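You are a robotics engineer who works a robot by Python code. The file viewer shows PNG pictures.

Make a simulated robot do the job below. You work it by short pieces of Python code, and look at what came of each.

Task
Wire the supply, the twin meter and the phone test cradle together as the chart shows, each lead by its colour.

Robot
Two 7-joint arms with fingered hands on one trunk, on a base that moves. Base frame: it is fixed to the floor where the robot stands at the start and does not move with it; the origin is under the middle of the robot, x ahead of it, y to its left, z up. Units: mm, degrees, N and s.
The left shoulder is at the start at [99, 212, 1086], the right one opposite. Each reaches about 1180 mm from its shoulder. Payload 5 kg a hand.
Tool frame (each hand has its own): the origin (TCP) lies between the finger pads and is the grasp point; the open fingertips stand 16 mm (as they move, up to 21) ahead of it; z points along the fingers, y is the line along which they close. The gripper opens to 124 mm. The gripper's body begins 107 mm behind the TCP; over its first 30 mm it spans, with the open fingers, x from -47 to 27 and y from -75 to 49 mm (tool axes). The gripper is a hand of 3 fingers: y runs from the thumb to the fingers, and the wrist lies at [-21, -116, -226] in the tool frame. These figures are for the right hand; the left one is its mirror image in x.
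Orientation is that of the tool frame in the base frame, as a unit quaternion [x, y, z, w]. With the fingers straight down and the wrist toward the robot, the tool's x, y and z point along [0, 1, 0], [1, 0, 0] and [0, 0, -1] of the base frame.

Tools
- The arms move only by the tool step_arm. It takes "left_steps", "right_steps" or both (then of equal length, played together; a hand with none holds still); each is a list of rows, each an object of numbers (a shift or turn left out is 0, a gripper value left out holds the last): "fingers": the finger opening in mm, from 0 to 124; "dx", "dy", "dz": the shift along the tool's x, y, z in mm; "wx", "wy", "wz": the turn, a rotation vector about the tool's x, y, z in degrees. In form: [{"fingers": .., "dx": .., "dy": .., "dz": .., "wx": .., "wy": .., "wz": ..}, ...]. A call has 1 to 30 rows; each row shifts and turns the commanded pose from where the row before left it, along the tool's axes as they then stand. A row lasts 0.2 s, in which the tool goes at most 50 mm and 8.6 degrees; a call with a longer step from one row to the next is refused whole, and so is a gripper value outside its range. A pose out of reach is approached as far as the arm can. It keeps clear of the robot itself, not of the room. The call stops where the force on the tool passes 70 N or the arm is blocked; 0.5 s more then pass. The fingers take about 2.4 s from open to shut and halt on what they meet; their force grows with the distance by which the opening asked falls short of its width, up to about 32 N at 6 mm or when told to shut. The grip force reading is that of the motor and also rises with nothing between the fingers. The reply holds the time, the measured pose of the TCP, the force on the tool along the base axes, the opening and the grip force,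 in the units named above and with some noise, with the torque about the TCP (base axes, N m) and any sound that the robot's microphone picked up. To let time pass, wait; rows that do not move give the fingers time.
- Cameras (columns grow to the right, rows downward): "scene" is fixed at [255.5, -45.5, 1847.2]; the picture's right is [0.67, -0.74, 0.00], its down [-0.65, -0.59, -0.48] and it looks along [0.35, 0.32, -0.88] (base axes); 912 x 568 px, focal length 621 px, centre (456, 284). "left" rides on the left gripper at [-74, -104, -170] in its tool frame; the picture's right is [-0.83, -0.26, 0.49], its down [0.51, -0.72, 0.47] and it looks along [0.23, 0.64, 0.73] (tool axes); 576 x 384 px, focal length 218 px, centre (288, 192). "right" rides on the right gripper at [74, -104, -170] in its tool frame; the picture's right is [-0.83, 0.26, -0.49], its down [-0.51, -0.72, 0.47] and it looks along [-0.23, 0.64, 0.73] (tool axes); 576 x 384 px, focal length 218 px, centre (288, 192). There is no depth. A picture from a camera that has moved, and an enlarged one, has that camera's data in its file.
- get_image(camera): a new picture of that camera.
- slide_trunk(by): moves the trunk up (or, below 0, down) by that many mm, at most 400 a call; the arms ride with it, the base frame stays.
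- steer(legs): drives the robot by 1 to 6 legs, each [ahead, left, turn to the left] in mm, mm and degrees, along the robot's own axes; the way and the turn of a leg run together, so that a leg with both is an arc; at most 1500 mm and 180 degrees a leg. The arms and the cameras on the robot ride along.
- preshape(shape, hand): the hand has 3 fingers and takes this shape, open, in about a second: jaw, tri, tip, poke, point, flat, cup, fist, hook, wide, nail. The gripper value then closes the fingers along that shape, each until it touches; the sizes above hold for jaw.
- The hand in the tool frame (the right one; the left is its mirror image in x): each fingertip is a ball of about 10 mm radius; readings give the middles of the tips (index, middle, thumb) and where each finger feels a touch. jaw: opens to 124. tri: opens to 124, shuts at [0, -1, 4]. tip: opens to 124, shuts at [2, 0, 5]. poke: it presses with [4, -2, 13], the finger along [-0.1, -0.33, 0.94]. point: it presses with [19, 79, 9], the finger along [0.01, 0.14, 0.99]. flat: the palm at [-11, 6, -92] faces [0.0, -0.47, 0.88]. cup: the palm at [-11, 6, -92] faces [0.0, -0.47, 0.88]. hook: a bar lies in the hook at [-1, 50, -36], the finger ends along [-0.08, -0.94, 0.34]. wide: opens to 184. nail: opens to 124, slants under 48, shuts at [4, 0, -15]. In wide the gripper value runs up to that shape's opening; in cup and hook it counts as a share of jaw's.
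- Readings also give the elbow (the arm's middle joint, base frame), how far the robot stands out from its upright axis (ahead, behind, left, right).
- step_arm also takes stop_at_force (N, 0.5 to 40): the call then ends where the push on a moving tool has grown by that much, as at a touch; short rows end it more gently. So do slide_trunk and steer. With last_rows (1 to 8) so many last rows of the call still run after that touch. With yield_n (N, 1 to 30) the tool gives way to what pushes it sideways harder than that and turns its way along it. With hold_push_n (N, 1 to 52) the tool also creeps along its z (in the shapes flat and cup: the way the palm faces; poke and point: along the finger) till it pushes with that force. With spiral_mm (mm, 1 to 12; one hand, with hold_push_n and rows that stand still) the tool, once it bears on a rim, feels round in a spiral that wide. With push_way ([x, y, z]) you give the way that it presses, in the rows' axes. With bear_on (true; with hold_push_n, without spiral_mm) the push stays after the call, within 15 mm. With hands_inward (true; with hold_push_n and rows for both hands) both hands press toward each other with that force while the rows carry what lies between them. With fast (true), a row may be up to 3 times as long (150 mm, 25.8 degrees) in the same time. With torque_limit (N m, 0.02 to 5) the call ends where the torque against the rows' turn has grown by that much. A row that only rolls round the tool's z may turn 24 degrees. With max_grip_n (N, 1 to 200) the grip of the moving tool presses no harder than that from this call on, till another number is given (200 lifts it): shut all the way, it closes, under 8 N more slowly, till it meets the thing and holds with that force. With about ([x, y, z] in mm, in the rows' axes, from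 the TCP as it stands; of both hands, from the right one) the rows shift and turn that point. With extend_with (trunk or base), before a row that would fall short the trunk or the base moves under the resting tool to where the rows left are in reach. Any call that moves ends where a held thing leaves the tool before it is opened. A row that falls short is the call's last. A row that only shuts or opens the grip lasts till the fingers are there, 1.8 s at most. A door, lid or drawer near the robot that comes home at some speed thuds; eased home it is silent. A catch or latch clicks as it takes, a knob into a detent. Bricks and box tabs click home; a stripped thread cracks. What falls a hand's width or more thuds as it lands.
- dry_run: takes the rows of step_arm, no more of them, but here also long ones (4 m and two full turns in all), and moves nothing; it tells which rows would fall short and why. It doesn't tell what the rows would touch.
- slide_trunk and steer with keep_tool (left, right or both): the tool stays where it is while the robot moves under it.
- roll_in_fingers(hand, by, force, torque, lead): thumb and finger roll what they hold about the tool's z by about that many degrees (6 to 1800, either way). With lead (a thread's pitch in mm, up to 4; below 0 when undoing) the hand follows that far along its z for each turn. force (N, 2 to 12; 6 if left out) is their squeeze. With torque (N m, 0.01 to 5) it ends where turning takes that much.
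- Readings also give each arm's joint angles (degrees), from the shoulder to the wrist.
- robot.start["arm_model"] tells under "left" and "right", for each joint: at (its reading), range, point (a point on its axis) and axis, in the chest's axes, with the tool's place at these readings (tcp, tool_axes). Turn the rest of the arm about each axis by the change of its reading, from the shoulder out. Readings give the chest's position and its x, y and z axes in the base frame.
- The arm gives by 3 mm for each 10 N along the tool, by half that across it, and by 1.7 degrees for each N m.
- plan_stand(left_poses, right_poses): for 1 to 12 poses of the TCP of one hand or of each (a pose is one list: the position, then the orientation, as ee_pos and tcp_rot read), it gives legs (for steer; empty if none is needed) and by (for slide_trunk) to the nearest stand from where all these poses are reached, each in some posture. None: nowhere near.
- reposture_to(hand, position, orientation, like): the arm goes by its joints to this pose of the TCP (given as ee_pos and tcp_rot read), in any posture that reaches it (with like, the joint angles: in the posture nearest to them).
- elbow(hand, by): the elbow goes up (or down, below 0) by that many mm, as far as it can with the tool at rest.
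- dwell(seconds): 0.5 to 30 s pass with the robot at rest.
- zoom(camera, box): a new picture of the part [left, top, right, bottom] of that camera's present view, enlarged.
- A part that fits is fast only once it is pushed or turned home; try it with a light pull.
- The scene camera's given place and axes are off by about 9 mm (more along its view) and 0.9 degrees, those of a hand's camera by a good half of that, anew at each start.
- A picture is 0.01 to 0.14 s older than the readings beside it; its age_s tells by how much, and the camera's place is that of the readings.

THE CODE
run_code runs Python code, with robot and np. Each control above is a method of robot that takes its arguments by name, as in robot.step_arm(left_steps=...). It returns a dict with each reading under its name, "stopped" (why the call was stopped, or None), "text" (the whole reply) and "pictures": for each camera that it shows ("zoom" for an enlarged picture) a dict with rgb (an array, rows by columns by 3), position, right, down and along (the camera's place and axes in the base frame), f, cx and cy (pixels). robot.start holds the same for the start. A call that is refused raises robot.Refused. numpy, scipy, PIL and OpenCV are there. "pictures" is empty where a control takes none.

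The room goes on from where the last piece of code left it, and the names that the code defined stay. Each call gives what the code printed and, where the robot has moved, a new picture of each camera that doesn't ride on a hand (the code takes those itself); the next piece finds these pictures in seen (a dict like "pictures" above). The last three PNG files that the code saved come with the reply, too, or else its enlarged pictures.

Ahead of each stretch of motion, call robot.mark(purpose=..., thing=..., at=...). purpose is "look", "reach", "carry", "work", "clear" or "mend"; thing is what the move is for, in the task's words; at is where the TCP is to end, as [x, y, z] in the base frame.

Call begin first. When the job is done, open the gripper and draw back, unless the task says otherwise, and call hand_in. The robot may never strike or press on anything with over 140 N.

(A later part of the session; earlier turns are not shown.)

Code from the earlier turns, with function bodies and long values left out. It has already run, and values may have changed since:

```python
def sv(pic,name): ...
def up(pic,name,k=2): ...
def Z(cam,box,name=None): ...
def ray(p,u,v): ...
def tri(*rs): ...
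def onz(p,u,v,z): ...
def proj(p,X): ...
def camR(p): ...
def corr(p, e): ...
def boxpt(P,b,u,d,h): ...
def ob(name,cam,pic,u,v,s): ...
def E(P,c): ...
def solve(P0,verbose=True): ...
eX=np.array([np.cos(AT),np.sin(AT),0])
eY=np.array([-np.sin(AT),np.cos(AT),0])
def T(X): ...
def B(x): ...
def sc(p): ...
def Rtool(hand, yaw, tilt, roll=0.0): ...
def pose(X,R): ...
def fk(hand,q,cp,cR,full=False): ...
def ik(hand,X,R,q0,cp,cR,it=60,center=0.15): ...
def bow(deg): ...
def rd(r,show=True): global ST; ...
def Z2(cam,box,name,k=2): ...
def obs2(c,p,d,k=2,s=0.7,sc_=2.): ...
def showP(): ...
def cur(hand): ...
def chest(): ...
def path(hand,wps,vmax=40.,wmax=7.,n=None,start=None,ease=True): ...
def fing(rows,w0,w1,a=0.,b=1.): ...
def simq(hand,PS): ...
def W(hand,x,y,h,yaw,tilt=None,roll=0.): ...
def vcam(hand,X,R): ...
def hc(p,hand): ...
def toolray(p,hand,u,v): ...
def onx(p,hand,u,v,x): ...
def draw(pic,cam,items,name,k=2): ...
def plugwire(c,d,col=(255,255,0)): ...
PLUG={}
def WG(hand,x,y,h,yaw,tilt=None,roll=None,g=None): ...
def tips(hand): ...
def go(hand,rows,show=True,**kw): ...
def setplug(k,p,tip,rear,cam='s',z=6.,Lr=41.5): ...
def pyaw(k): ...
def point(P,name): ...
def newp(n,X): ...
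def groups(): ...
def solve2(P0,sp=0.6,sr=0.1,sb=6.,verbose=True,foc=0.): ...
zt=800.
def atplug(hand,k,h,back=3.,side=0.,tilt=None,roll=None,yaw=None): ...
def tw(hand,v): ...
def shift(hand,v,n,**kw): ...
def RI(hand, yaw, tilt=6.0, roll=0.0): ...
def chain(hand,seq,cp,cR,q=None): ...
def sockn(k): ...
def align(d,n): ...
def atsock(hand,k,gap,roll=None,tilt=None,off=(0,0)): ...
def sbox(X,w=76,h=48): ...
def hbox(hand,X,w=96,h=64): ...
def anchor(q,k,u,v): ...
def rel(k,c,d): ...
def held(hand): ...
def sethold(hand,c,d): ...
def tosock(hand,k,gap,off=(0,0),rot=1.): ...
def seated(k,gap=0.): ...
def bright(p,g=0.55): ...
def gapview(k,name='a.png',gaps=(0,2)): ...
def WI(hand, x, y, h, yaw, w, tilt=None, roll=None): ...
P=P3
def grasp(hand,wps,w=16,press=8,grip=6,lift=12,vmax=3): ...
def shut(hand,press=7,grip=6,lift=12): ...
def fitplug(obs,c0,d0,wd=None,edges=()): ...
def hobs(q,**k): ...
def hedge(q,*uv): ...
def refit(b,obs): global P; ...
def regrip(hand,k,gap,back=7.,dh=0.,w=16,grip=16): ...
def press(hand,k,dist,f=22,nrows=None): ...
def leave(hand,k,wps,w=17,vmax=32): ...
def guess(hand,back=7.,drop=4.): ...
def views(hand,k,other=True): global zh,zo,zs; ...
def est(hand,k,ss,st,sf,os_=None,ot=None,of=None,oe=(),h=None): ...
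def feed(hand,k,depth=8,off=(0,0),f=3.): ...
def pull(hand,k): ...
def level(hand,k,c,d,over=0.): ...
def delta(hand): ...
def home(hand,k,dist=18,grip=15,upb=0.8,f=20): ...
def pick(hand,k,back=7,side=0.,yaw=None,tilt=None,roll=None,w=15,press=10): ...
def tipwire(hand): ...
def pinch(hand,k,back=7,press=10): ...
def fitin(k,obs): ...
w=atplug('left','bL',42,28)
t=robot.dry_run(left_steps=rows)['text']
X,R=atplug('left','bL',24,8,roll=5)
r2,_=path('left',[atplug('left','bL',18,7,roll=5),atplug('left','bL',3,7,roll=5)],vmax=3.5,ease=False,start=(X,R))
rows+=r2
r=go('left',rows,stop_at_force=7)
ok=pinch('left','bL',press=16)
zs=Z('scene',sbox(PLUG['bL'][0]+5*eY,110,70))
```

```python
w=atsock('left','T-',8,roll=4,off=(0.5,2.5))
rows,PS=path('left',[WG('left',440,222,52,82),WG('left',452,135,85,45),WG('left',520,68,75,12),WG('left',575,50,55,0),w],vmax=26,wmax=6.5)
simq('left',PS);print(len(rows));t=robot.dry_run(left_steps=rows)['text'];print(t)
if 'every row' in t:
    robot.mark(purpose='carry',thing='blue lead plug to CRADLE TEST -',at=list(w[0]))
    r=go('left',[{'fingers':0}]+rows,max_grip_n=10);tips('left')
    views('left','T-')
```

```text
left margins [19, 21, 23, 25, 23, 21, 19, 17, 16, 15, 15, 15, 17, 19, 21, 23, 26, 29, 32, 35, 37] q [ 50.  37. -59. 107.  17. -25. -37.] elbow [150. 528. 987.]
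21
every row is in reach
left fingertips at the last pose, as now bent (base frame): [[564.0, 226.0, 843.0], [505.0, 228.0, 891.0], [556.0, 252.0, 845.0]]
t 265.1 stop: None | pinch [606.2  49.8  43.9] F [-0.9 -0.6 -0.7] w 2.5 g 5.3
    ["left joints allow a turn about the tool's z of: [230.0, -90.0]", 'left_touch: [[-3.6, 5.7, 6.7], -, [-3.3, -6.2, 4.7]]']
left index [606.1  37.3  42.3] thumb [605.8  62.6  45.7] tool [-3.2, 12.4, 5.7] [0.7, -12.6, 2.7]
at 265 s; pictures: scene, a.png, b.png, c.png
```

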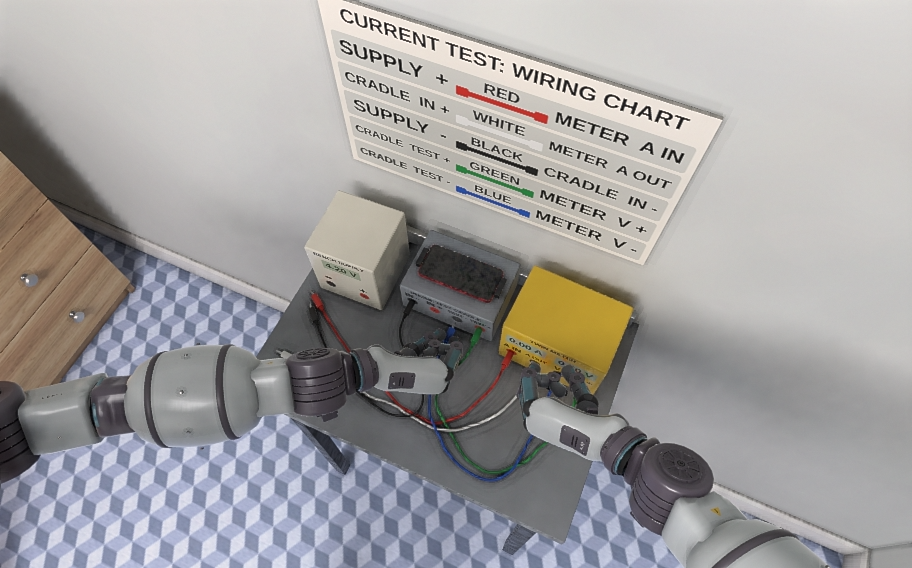

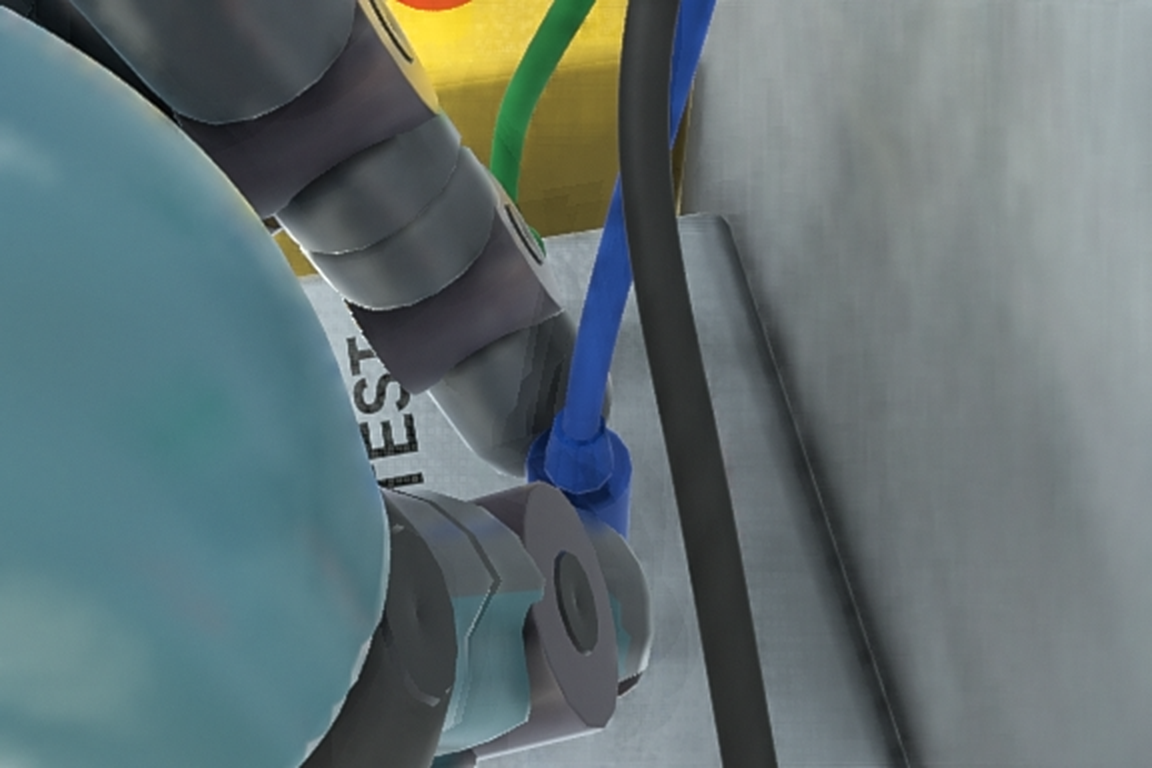

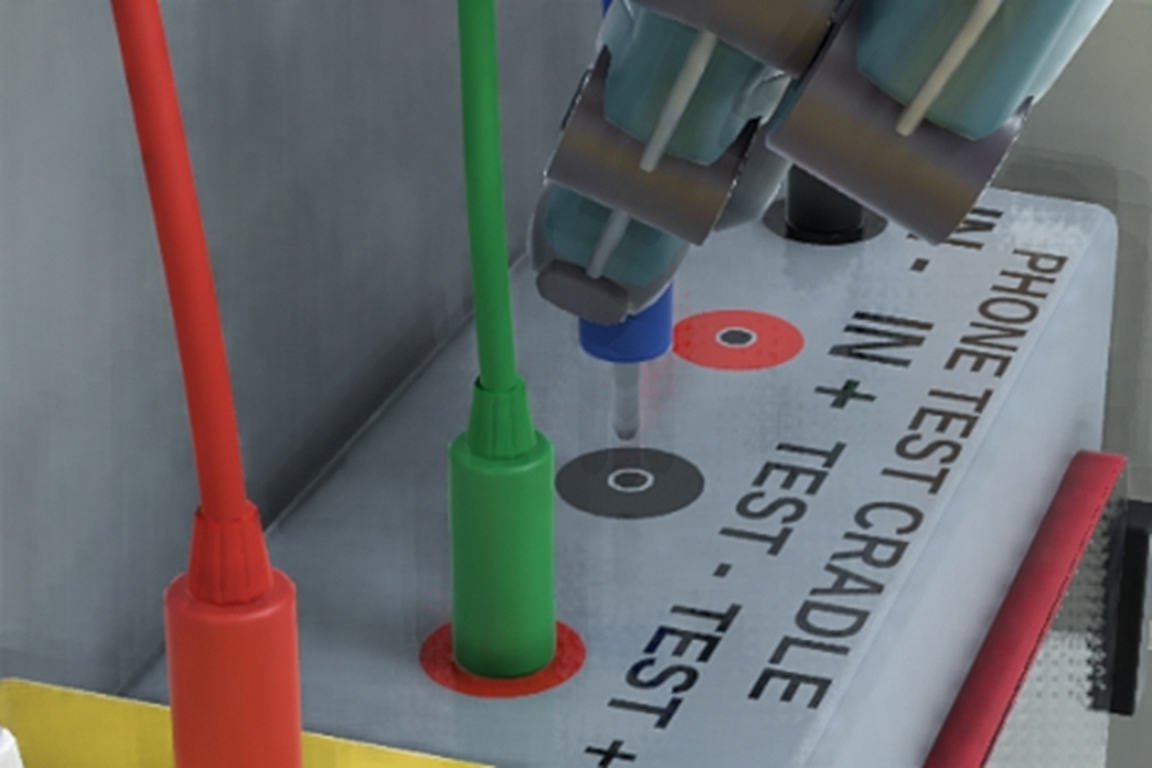

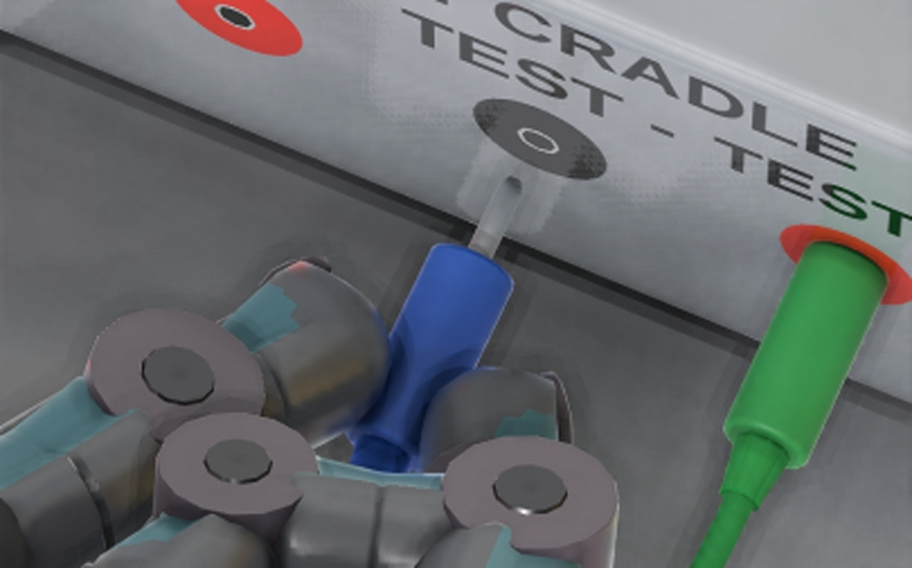

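```python
c,d=est('left','T-',(538,140),(515,179),(472,268),(629,480),(626,435),(625,340),h=dict(end=(583,431),rear=(579,466)))
t_=c+27.5*d-point(P,'T-')
if np.linalg.norm(t_-sockn('T-')*(t_@sockn('T-')))<4:
    r=feed('left','T-',depth=8,f=4)
    views('left','T-')
```

```text
anchor px [ 2.6 -3.6] mm [ 0.3 -0.5]
anchor px [-3.5  0.2] mm [-0.9  0. ]
plug centre [614.1  49.8  39.6] tip [641.6  48.5  39.7] yaw -2.6 pitch 0.2 res [ 0.2  0.5 -0.5 -1.  -0.2  0.1  0.3 -0.1  0.  -0.7  0.3 -0.4]
tip gap 6.2 left 0.5 up -0.7 | yaw -1.7 pitch 0.2
t 267.3 stop: stopped in row 8 (left hand): the force on the tool changed by as much as was asked; the commanded pose now lies on the row's line, as far along as the tool got | pinch [615.4  46.4  45.1] F [ 0.1  0.7 -0.1] w 2.8 g 8.4
    ["left joints allow a turn about the tool's z of: [230.0, -90.0]", "stopped in row 8 (left hand): the force on the tool changed by as much as was asked; the commanded pose now lies on the row's line, as far along as the tool got", 'left_touch: [[-4.1, 5.1, 6.0], -, [-2.3, -5.8, 5.5]]']
left index [615.6  33.9  43.6] thumb [614.6  59.1  46.8] tool [-3.2, 12.4, 5.7] [0.7, -12.6, 2.7]
tip gap -3.0 left -1.7 up 0.5 | yaw 0.1 pitch 0.1
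at 267 s; pictures: scene, a.png, b.png, c.png
```

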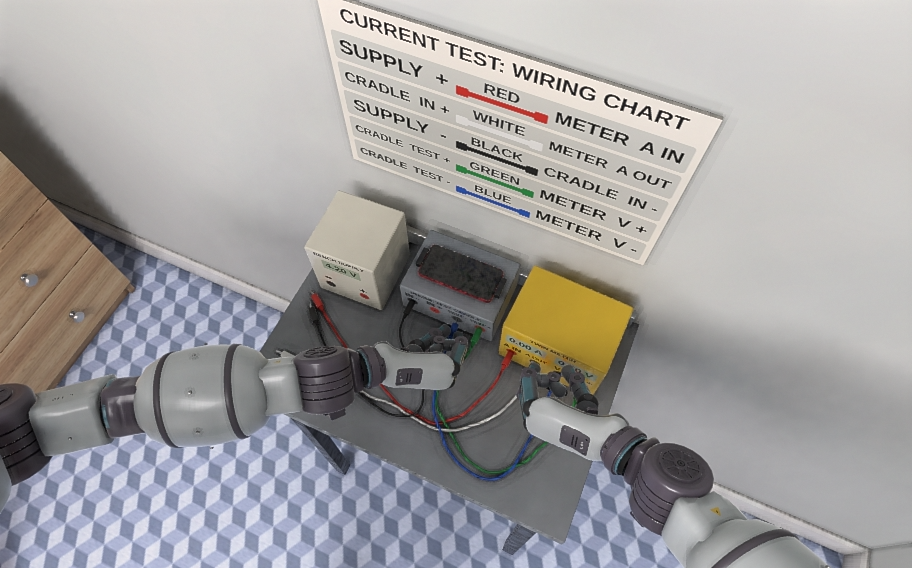

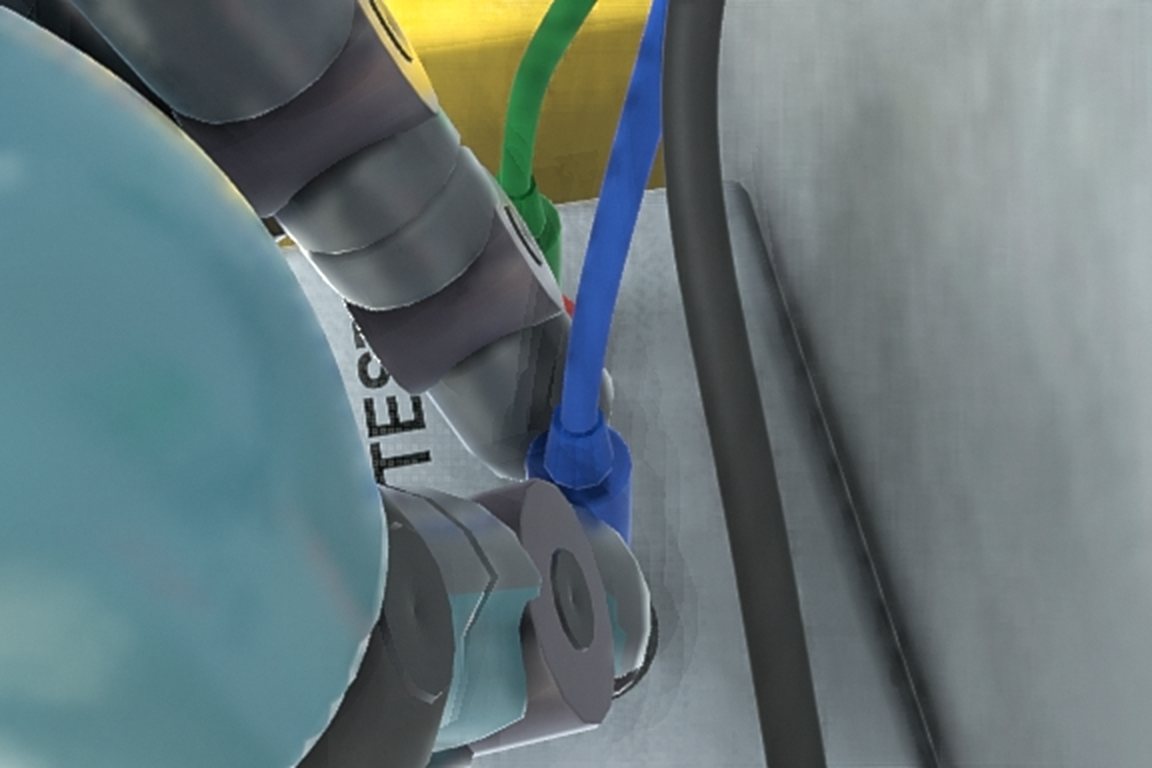

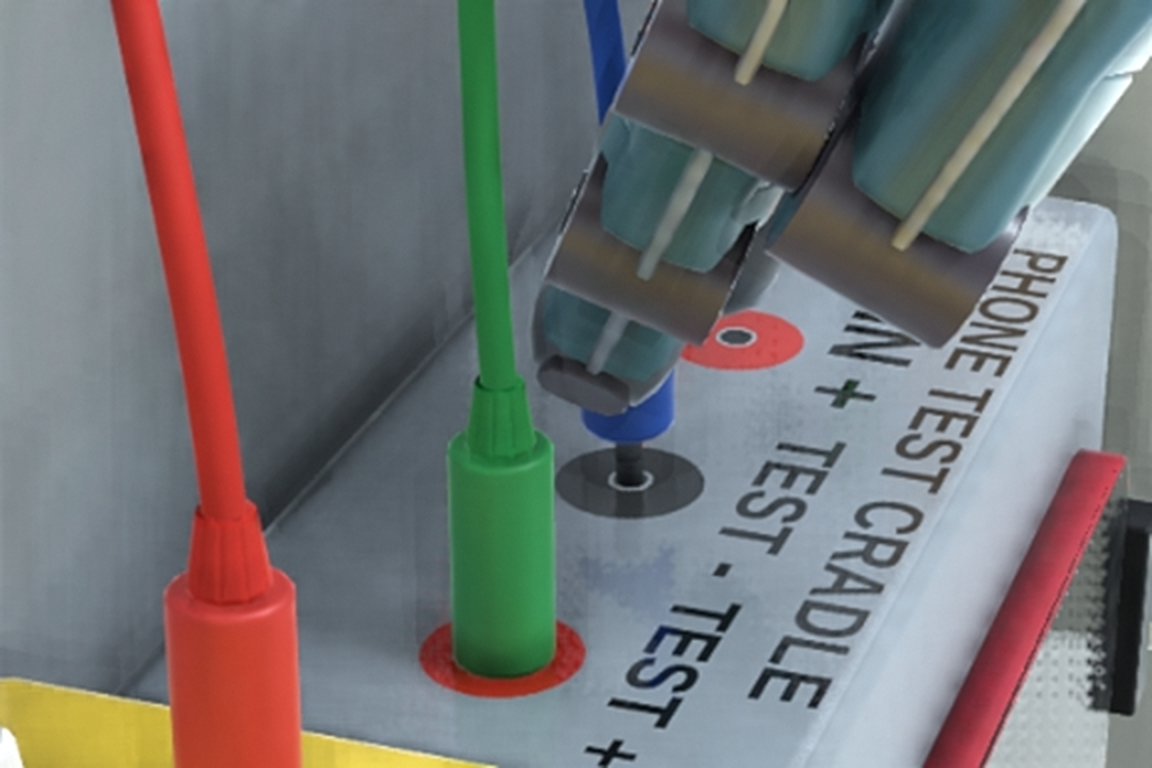

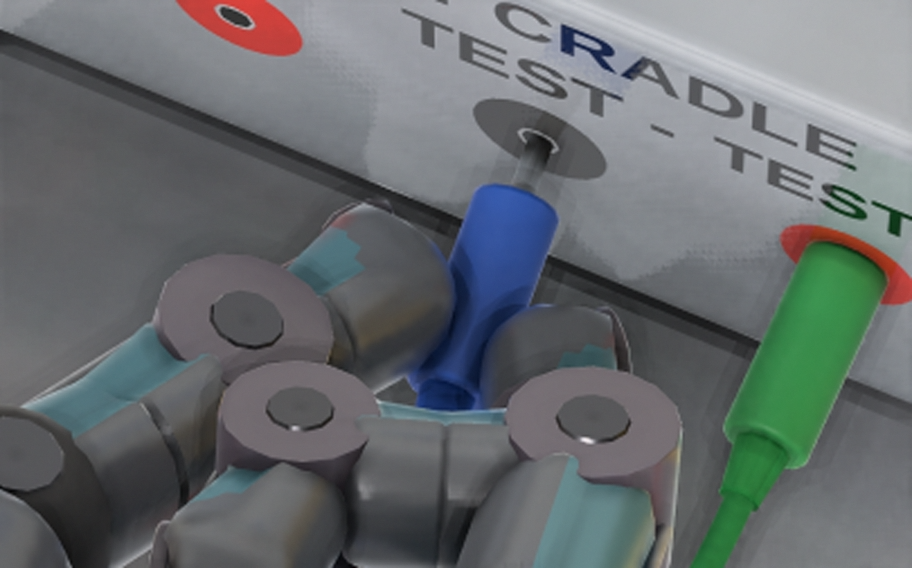

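```python
def home2(hand,k,dist=19,grip=14,dl=0.,up0=0.,dz=-1.3,f=20):
    n=T(sockn(k));l=np.cross([0,0,1],n);robot.mark(purpose='work',thing='plug pressed home in '+k,at=list(cur(hand)[0]+10*sockn(k)))
    rows=shift(hand,n*2+l*dl+[0,0,up0],1,fingers=0)+shift(hand,n*(dist-2)+[0,0,dz],9)
    r=go(hand,rows,stop_at_force=f,max_grip_n=grip);tips(hand)
    if 'snap' in r['text']: pull(hand,k)
    gapview(k,'c.png');return 'snap' in r['text']
ok=home2('left','T-',dist=20,dl=1.2,up0=-0.3);print(ok)
zo=Z2('right',hbox('right',point(P,'T-')-15*eX,78,52),'b.png')
zh=Z2('left',[231,180,351,275],'a.png')
```

```text
t 269.8 stop: None | pinch [632.2  44.1  48.7] F [-7.1 -1.4  9.2] w 2.4 g 14.8
    ["left joints allow a turn about the tool's z of: [230.0, -90.0]", 'left_touch: [[-5.3, -0.3, 5.2], -, [-1.1, -5.1, 8.8]]']
left index [630.5  38.8  46.7] thumb [631.8  50.5  54.2] tool [-4.2, 5.2, 4.1] [3.7, -6.0, 1.2]
False
at 270 s; pictures: scene, c.png, b.png, a.png
```

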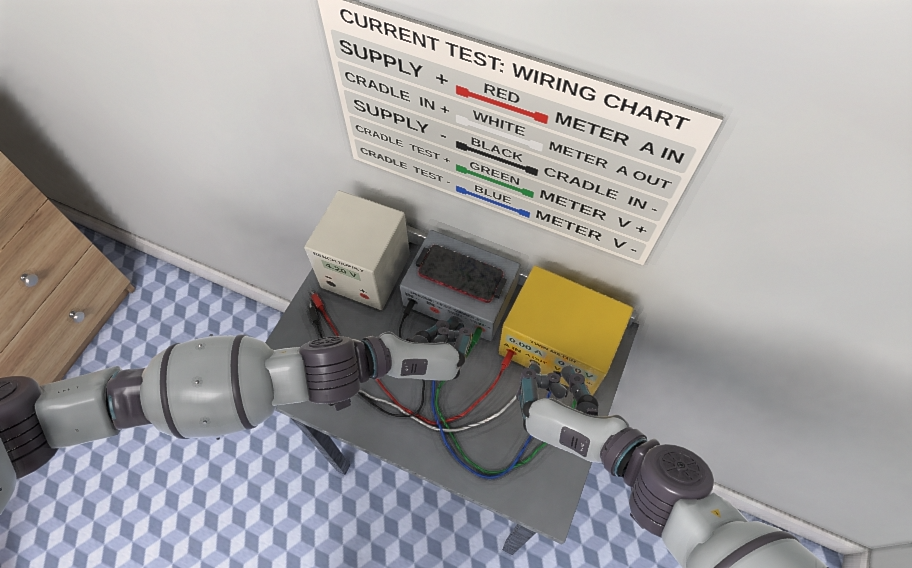

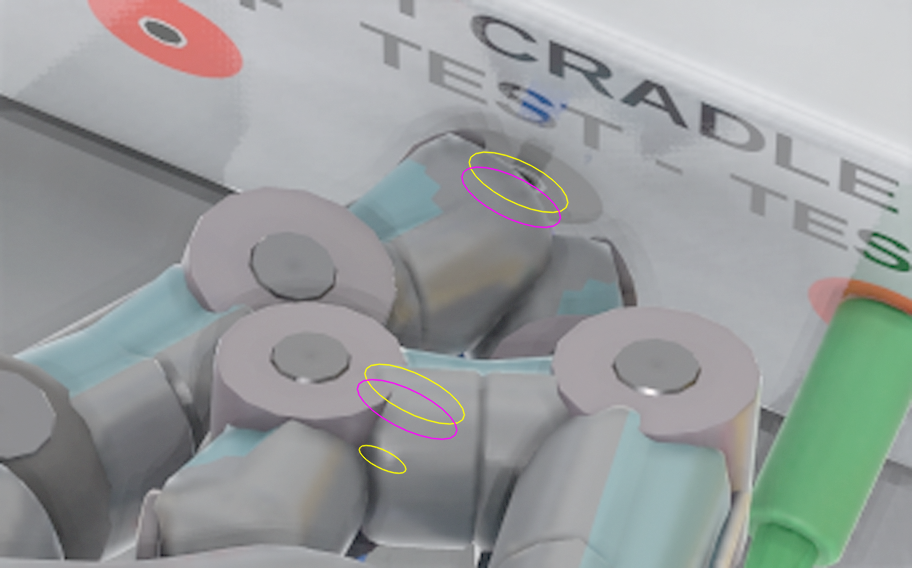

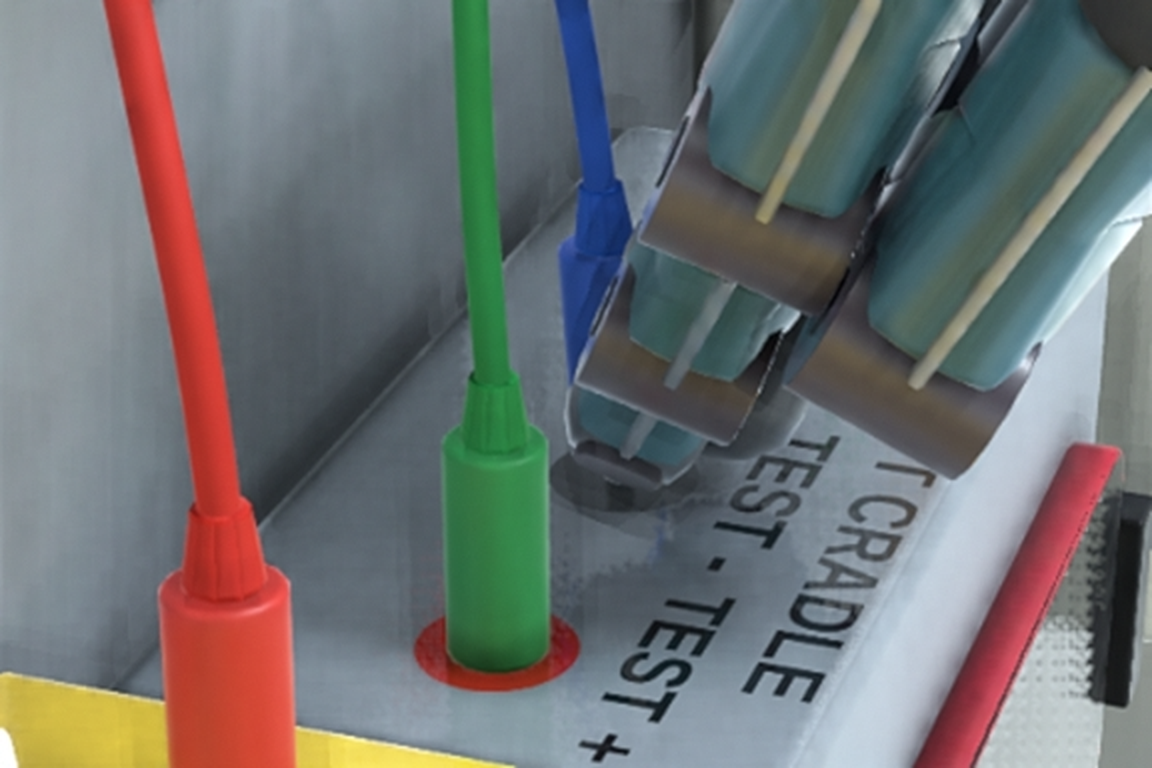

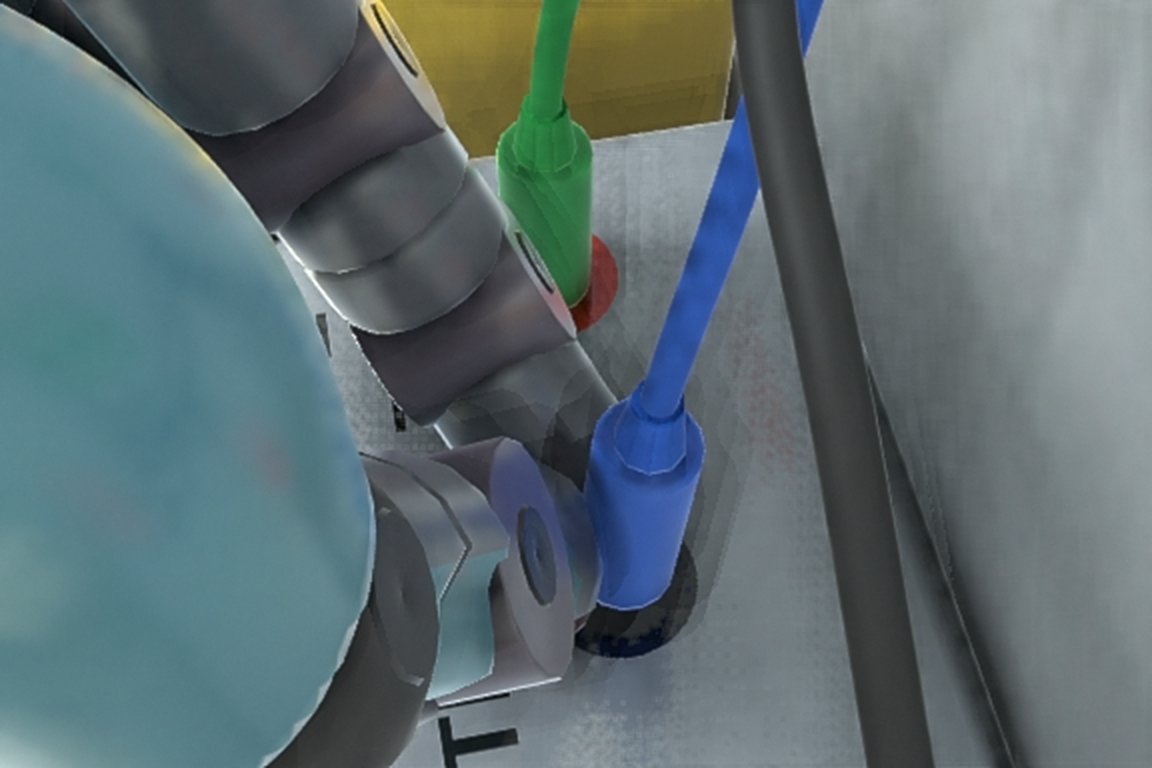

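```python
robot.mark(purpose='mend',thing='blue plug in TEST -, grip anew',at=list(B([621.3,48.3,zt+41])))
r=go('left',[{'fingers':16}]+shift('left',[-14,1.0,-2.8],3,fingers=16));tips('left')
views('left','T-')
```

```text
t 273.0 stop: None | pinch [621.4  48.   40.1] F [ 0.6  0.6 -0.9] w 16.4 g 0.2
    ["left joints allow a turn about the tool's z of: [230.0, -90.0]"]
left index [622.7  30.   40.7] thumb [620.8  66.7  40.7] tool [-1.2, 18.0, 5.7] [0.3, -18.6, 3.3]
at 273 s; pictures: scene, a.png, b.png, c.png
```

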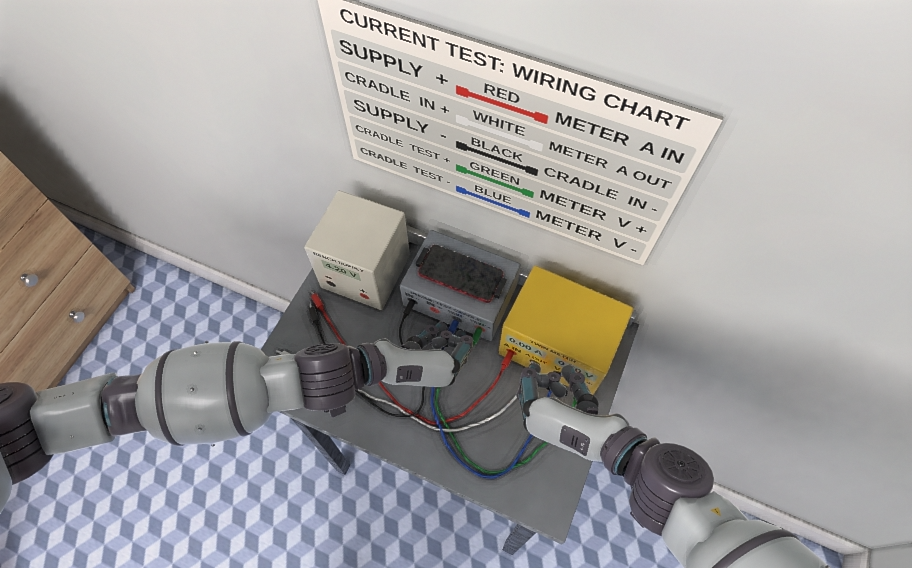

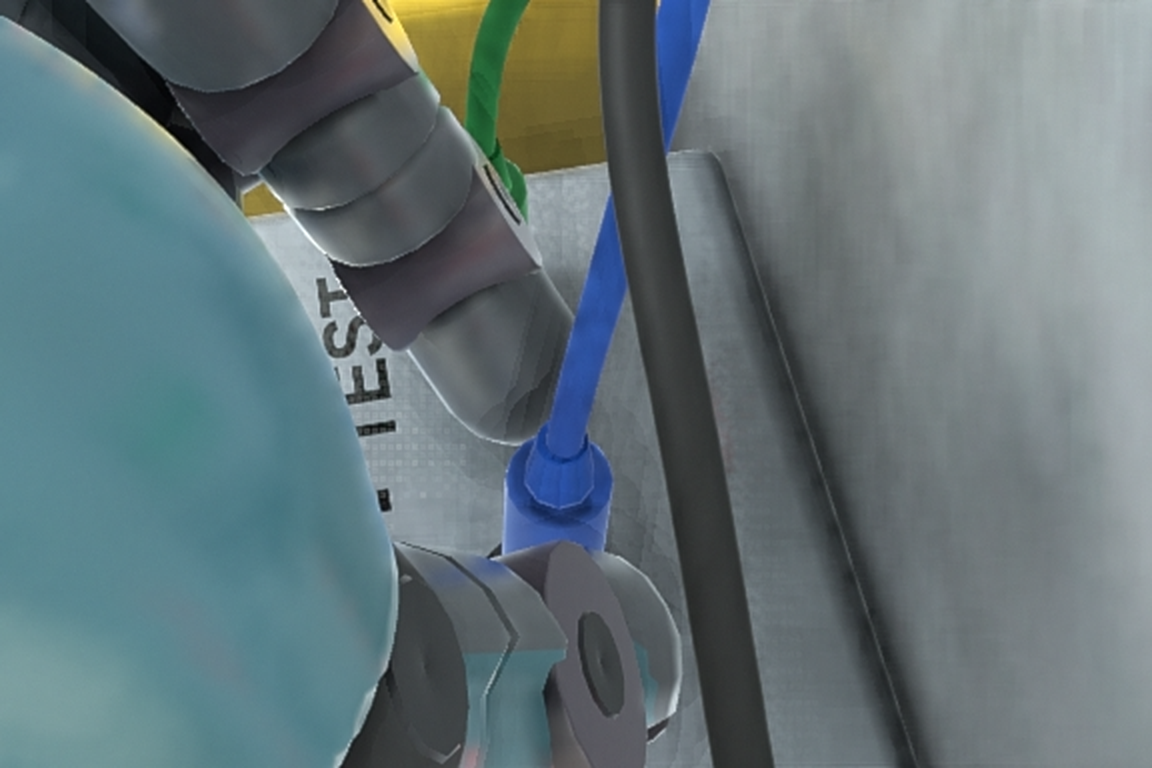

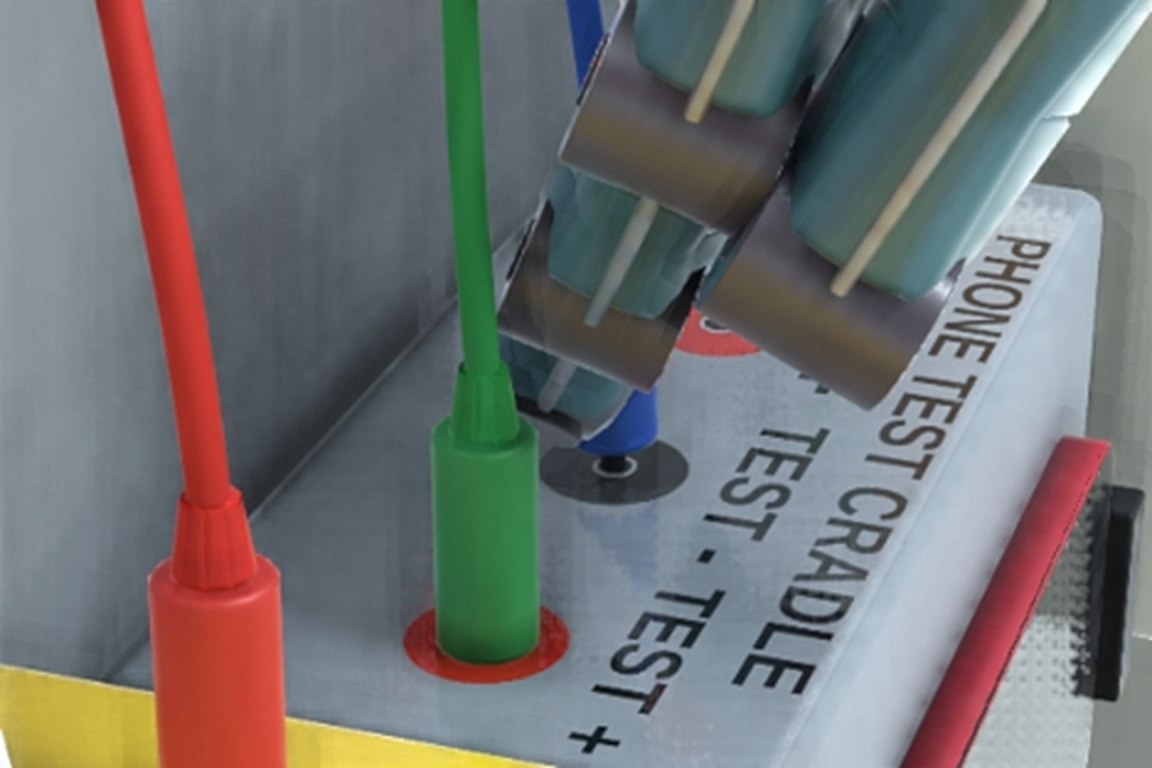

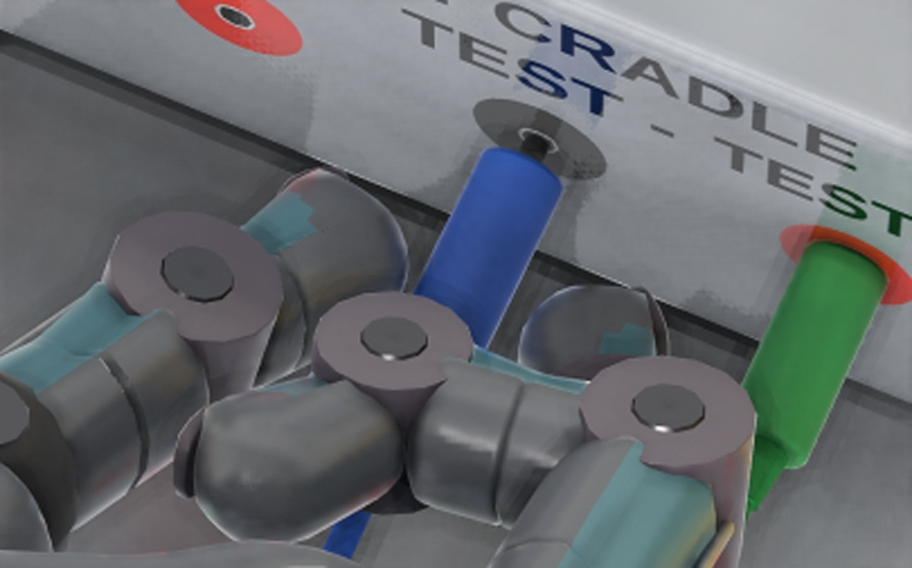

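```python
r=go('left',shift('left',[0,0.3,-1.2],1,fingers=16)+[{'fingers':0}],max_grip_n=16);tips('left')
views('left','T-')
```

```text
t 275.1 stop: None | pinch [621.5  48.4  38.7] F [0.9 0.2 0.1] w 8.2 g 15.8
    ["left joints allow a turn about the tool's z of: [230.0, -90.0]", 'left_touch: [[-1.6, 3.9, 4.9], -, [-0.5, -6.3, 2.4]]']
left index [621.   37.6  37.2] thumb [620.6  63.8  39.6] tool [-3.4, 10.6, 5.0] [0.1, -15.4, 3.0]
at 275 s; pictures: scene, a.png, b.png, c.png
```

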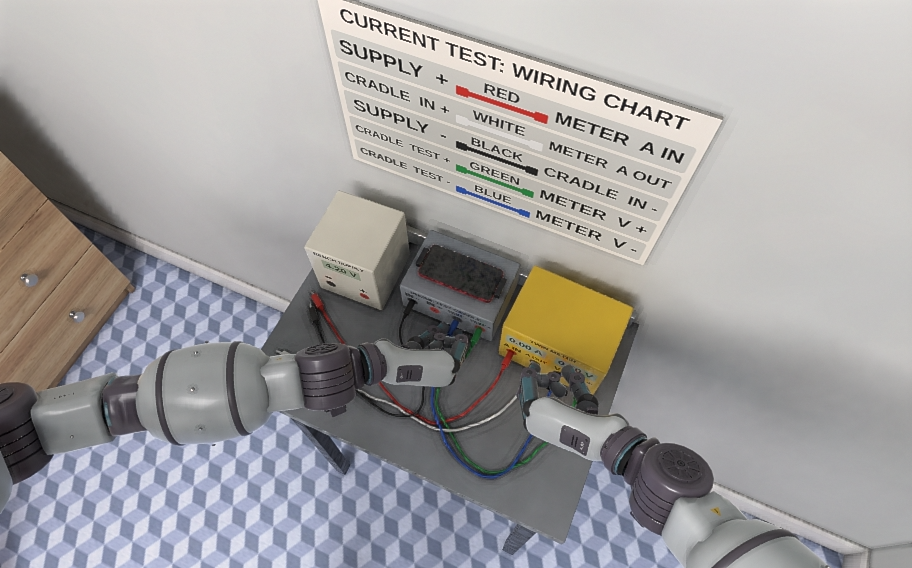

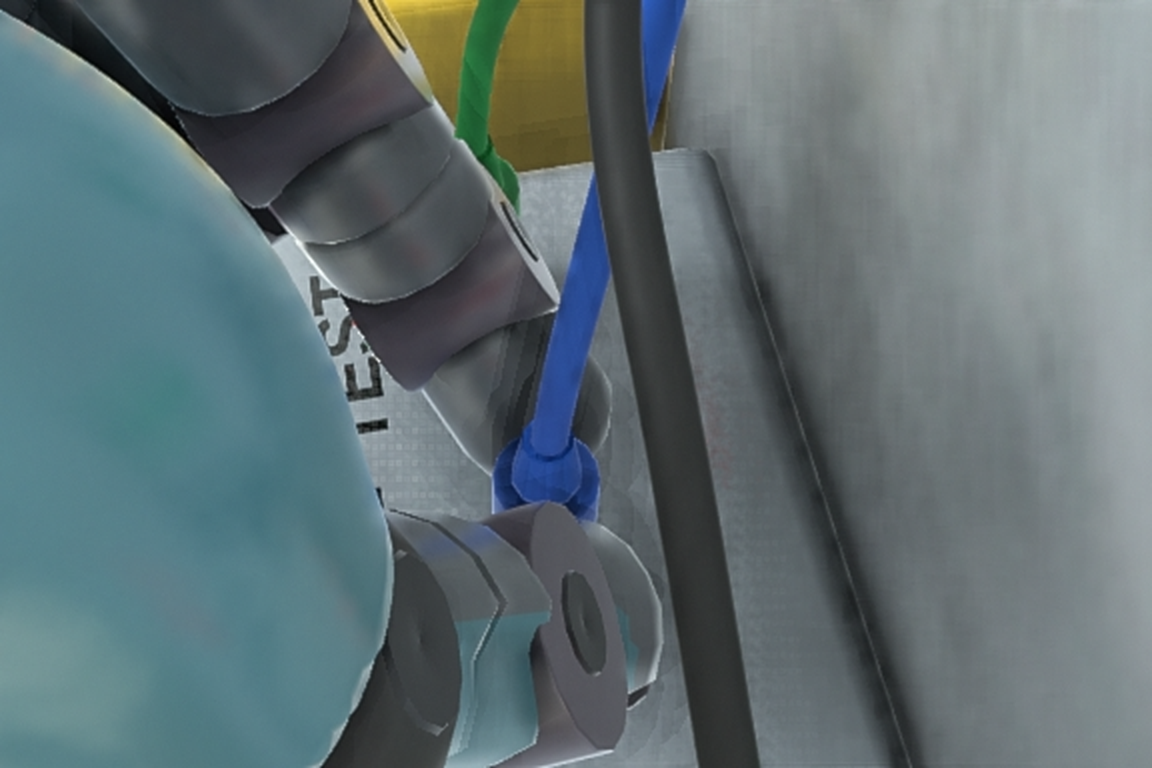

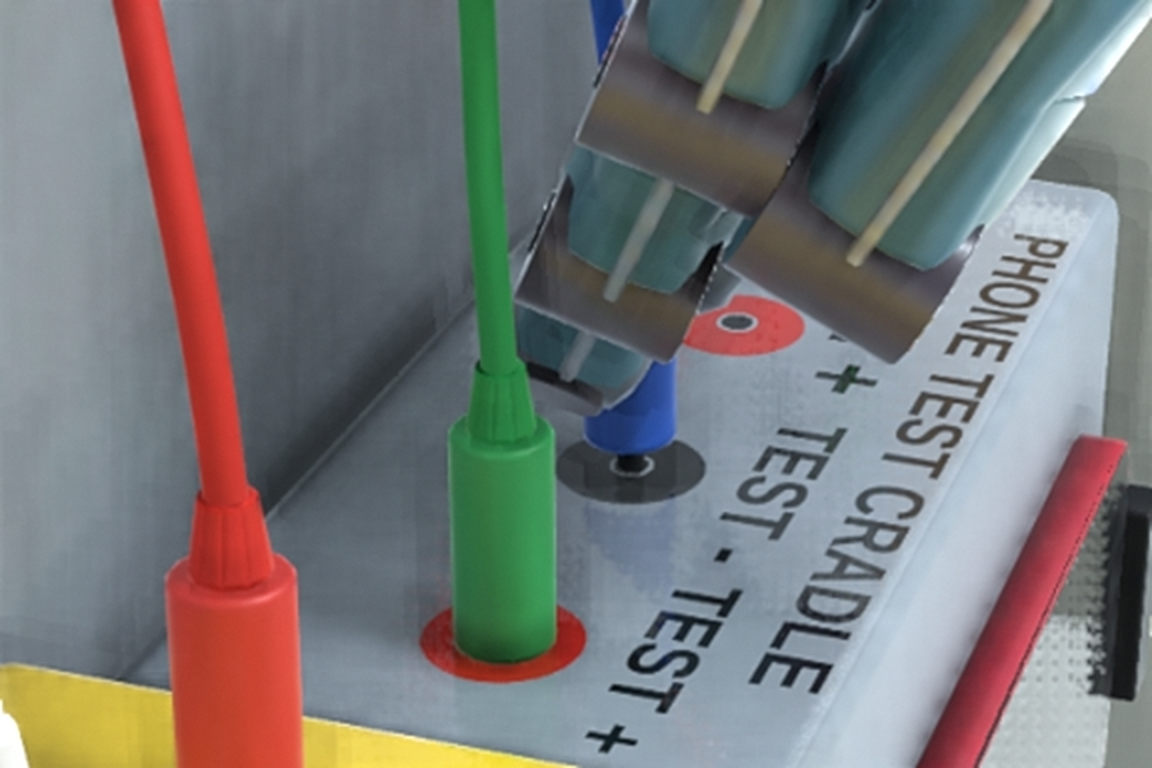

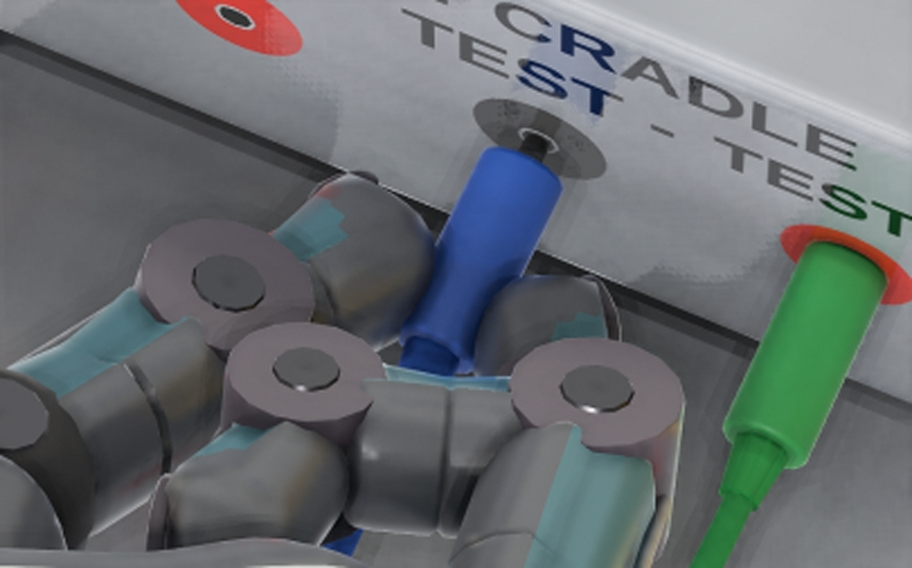

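```python
qo=anchor(hc(zo,'right'),'T-',631/2,465/2);qh=hc(zh,'left');qs=anchor(sc(zs),'T-',538,140)
c,d=fitin('T-',[(qo,'front',630/2,432/2,2),(qs,'front',521,171,3),(qs,'rear',436,348,4),(qh,'end',551/2,442/2,3),(qh,'rear',546/2,478/2,3)])
sethold('left',c,d)
def seat(hand,k,c,d,dist,f=20):
    n=sockn(k);w=level(hand,k,c,d)
    robot.mark(purpose='work',thing='plug pressed home in '+k,at=list(w[0]+dist*0.5*n))
    rows,PS=path(hand,[(w[0]+1.5*n,w[1])],n=2);m=int(np.ceil((dist-1.5)/1.8));v=w[1].T@n*(dist-1.5)/m
    rows+=[dict(dx=float(v[0]),dy=float(v[1]),dz=float(v[2])) for i in range(m)]
    r=go(hand,rows,stop_at_force=f);tips(hand)
    if 'snap' in r['text']: pull(hand,k)
    gapview(k,'c.png');return 'snap' in r['text']
if abs(d[2])<0.15:
    ok=seat('left','T-',c,d,14);print(ok)
    zo=Z2('right',hbox('right',point(P,'T-')-15*eX,78,52),'b.png')
```

```text
anchor px [-3.2 -1.1] mm [-0.8 -0.3]
anchor px [ 2.6 -3.6] mm [ 0.3 -0.5]
gap 4.5 res [ 0.1  0.4  0.5 -1.  -2.2 -0.2 -0.2 -1.2  0.1 -1.3]
tip gap -9.0 left -0.3 up 0.2 | yaw -2.2 pitch 1.8
[629.3  49.   39.7]
t 277.2 stop: None | pinch [628.4  47.   41.1] F [-13.7   2.    1.1] w 8.0 g 16.3
    ["left joints allow a turn about the tool's z of: [230.0, -80.0]", 'heard: snap', 'left_touch: [[-3.1, 3.5, 5.4], -, [-1.7, -7.8, 3.1]]']
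left index [628.2  36.2  39.7] thumb [626.   61.7  41.1] tool [-3.4, 10.6, 5.0] [-1.2, -14.8, 2.6]
t 278.4 stop: None | pinch [627.   47.   40.1] F [4.1 0.7 0.7] w 7.5 g 16.4
    ["left joints allow a turn about the tool's z of: [230.0, -80.0]", 'left_mean force: [3.58, 1.18, 0.34]', 'left_touch: [[-1.7, 3.7, 5.4], -, [-1.6, -6.8, 3.3]]']
True
at 278 s; pictures: scene, c.png, b.png
```

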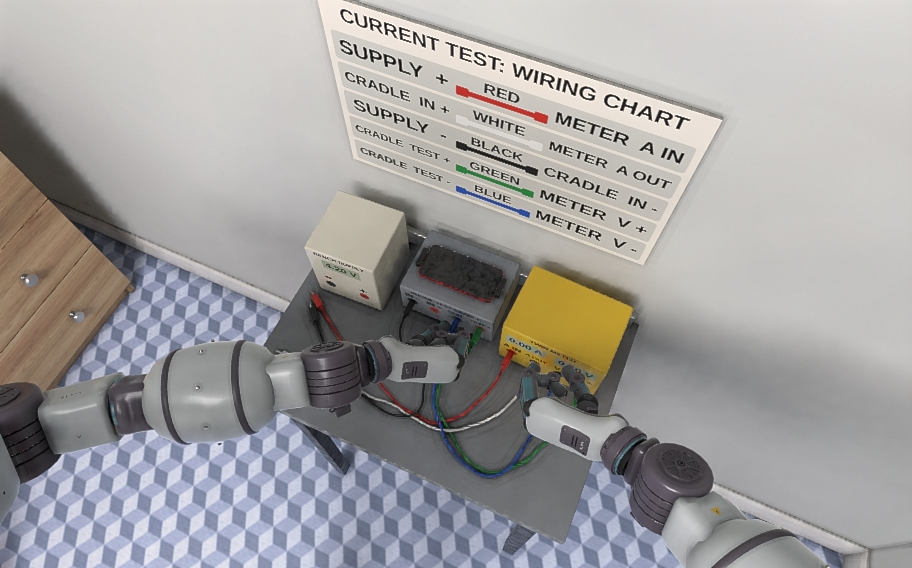

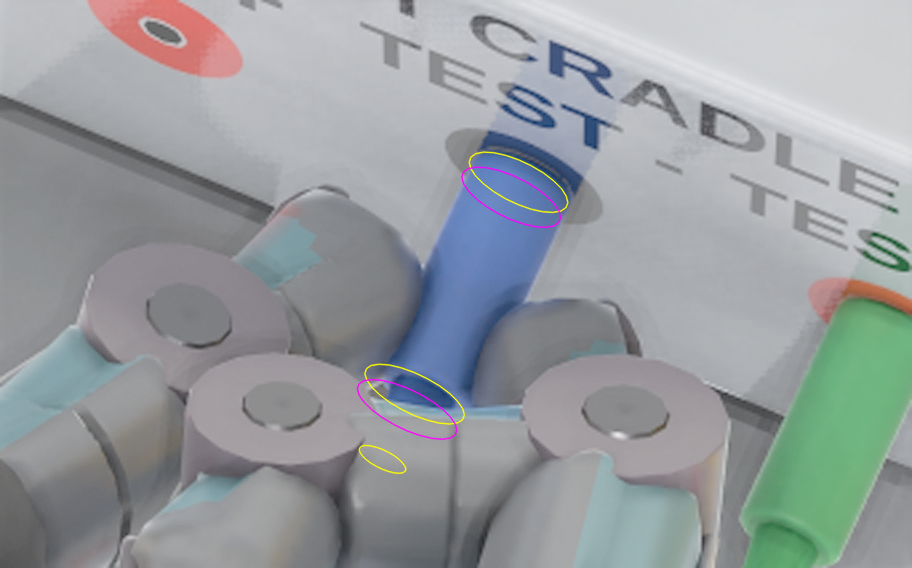

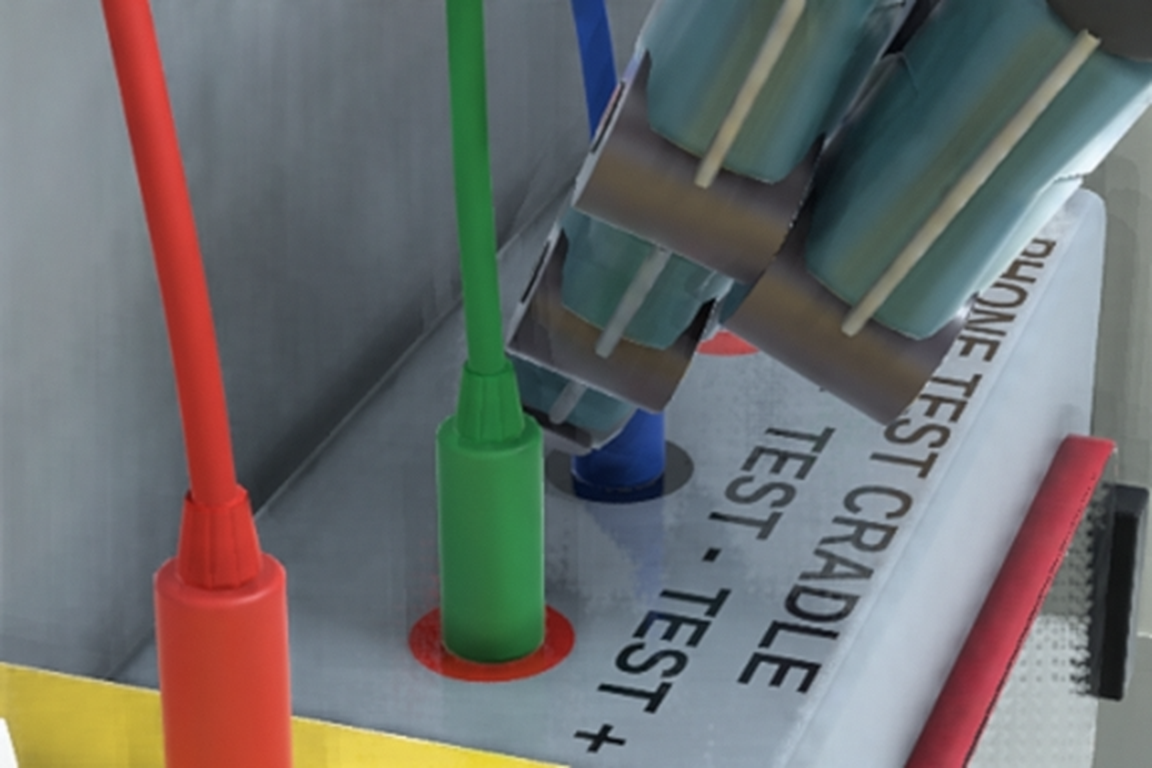

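```python
w=atplug('left','wL',42,26,roll=5)
rows,PS=leave('left','T-',[WG('left',565,70,95,12),WG('left',500,175,88,55),w],w=16)
t=robot.dry_run(left_steps=rows)['text'];print(len(rows),t)
if 'every row' in t:
    robot.mark(purpose='reach',thing='white lead free plug',at=list(w[0]))
    go('left',rows);tips('left')
    zs=Z('scene',sbox(PLUG['wL'][0]+5*eY,110,70),'c.png')
    p=robot.get_image(camera='left')['pictures']['left'];up(p,'a.png',2)
```

```text
left margins [37, 34, 30, 26, 24, 23, 21, 20, 20, 20, 20, 21, 22, 24, 25, 27, 26, 25, 25] q [ 24.  11. -33. 112. -56. -90.   2.] elbow [ -3. 337. 850.]
19 every row is in reach
left fingertips at the last pose, as now bent (base frame): [[384.0, 416.0, 841.0], [372.0, 360.0, 885.0], [348.0, 406.0, 840.0]]
t 284.2 stop: None | pinch [476.7 274.3  38.1] F [-0.7 -0.1 -0.4] w 16.7 g 0.1
    ["left joints allow a turn about the tool's z of: [70.0, -130.0]"]
left index [494.3 273.9  38.4] thumb [457.3 275.2  38.4] tool [-2.3, 17.6, 5.3] [0.7, -19.3, 3.8]
at 284 s; pictures: scene, c.png, a.png
```

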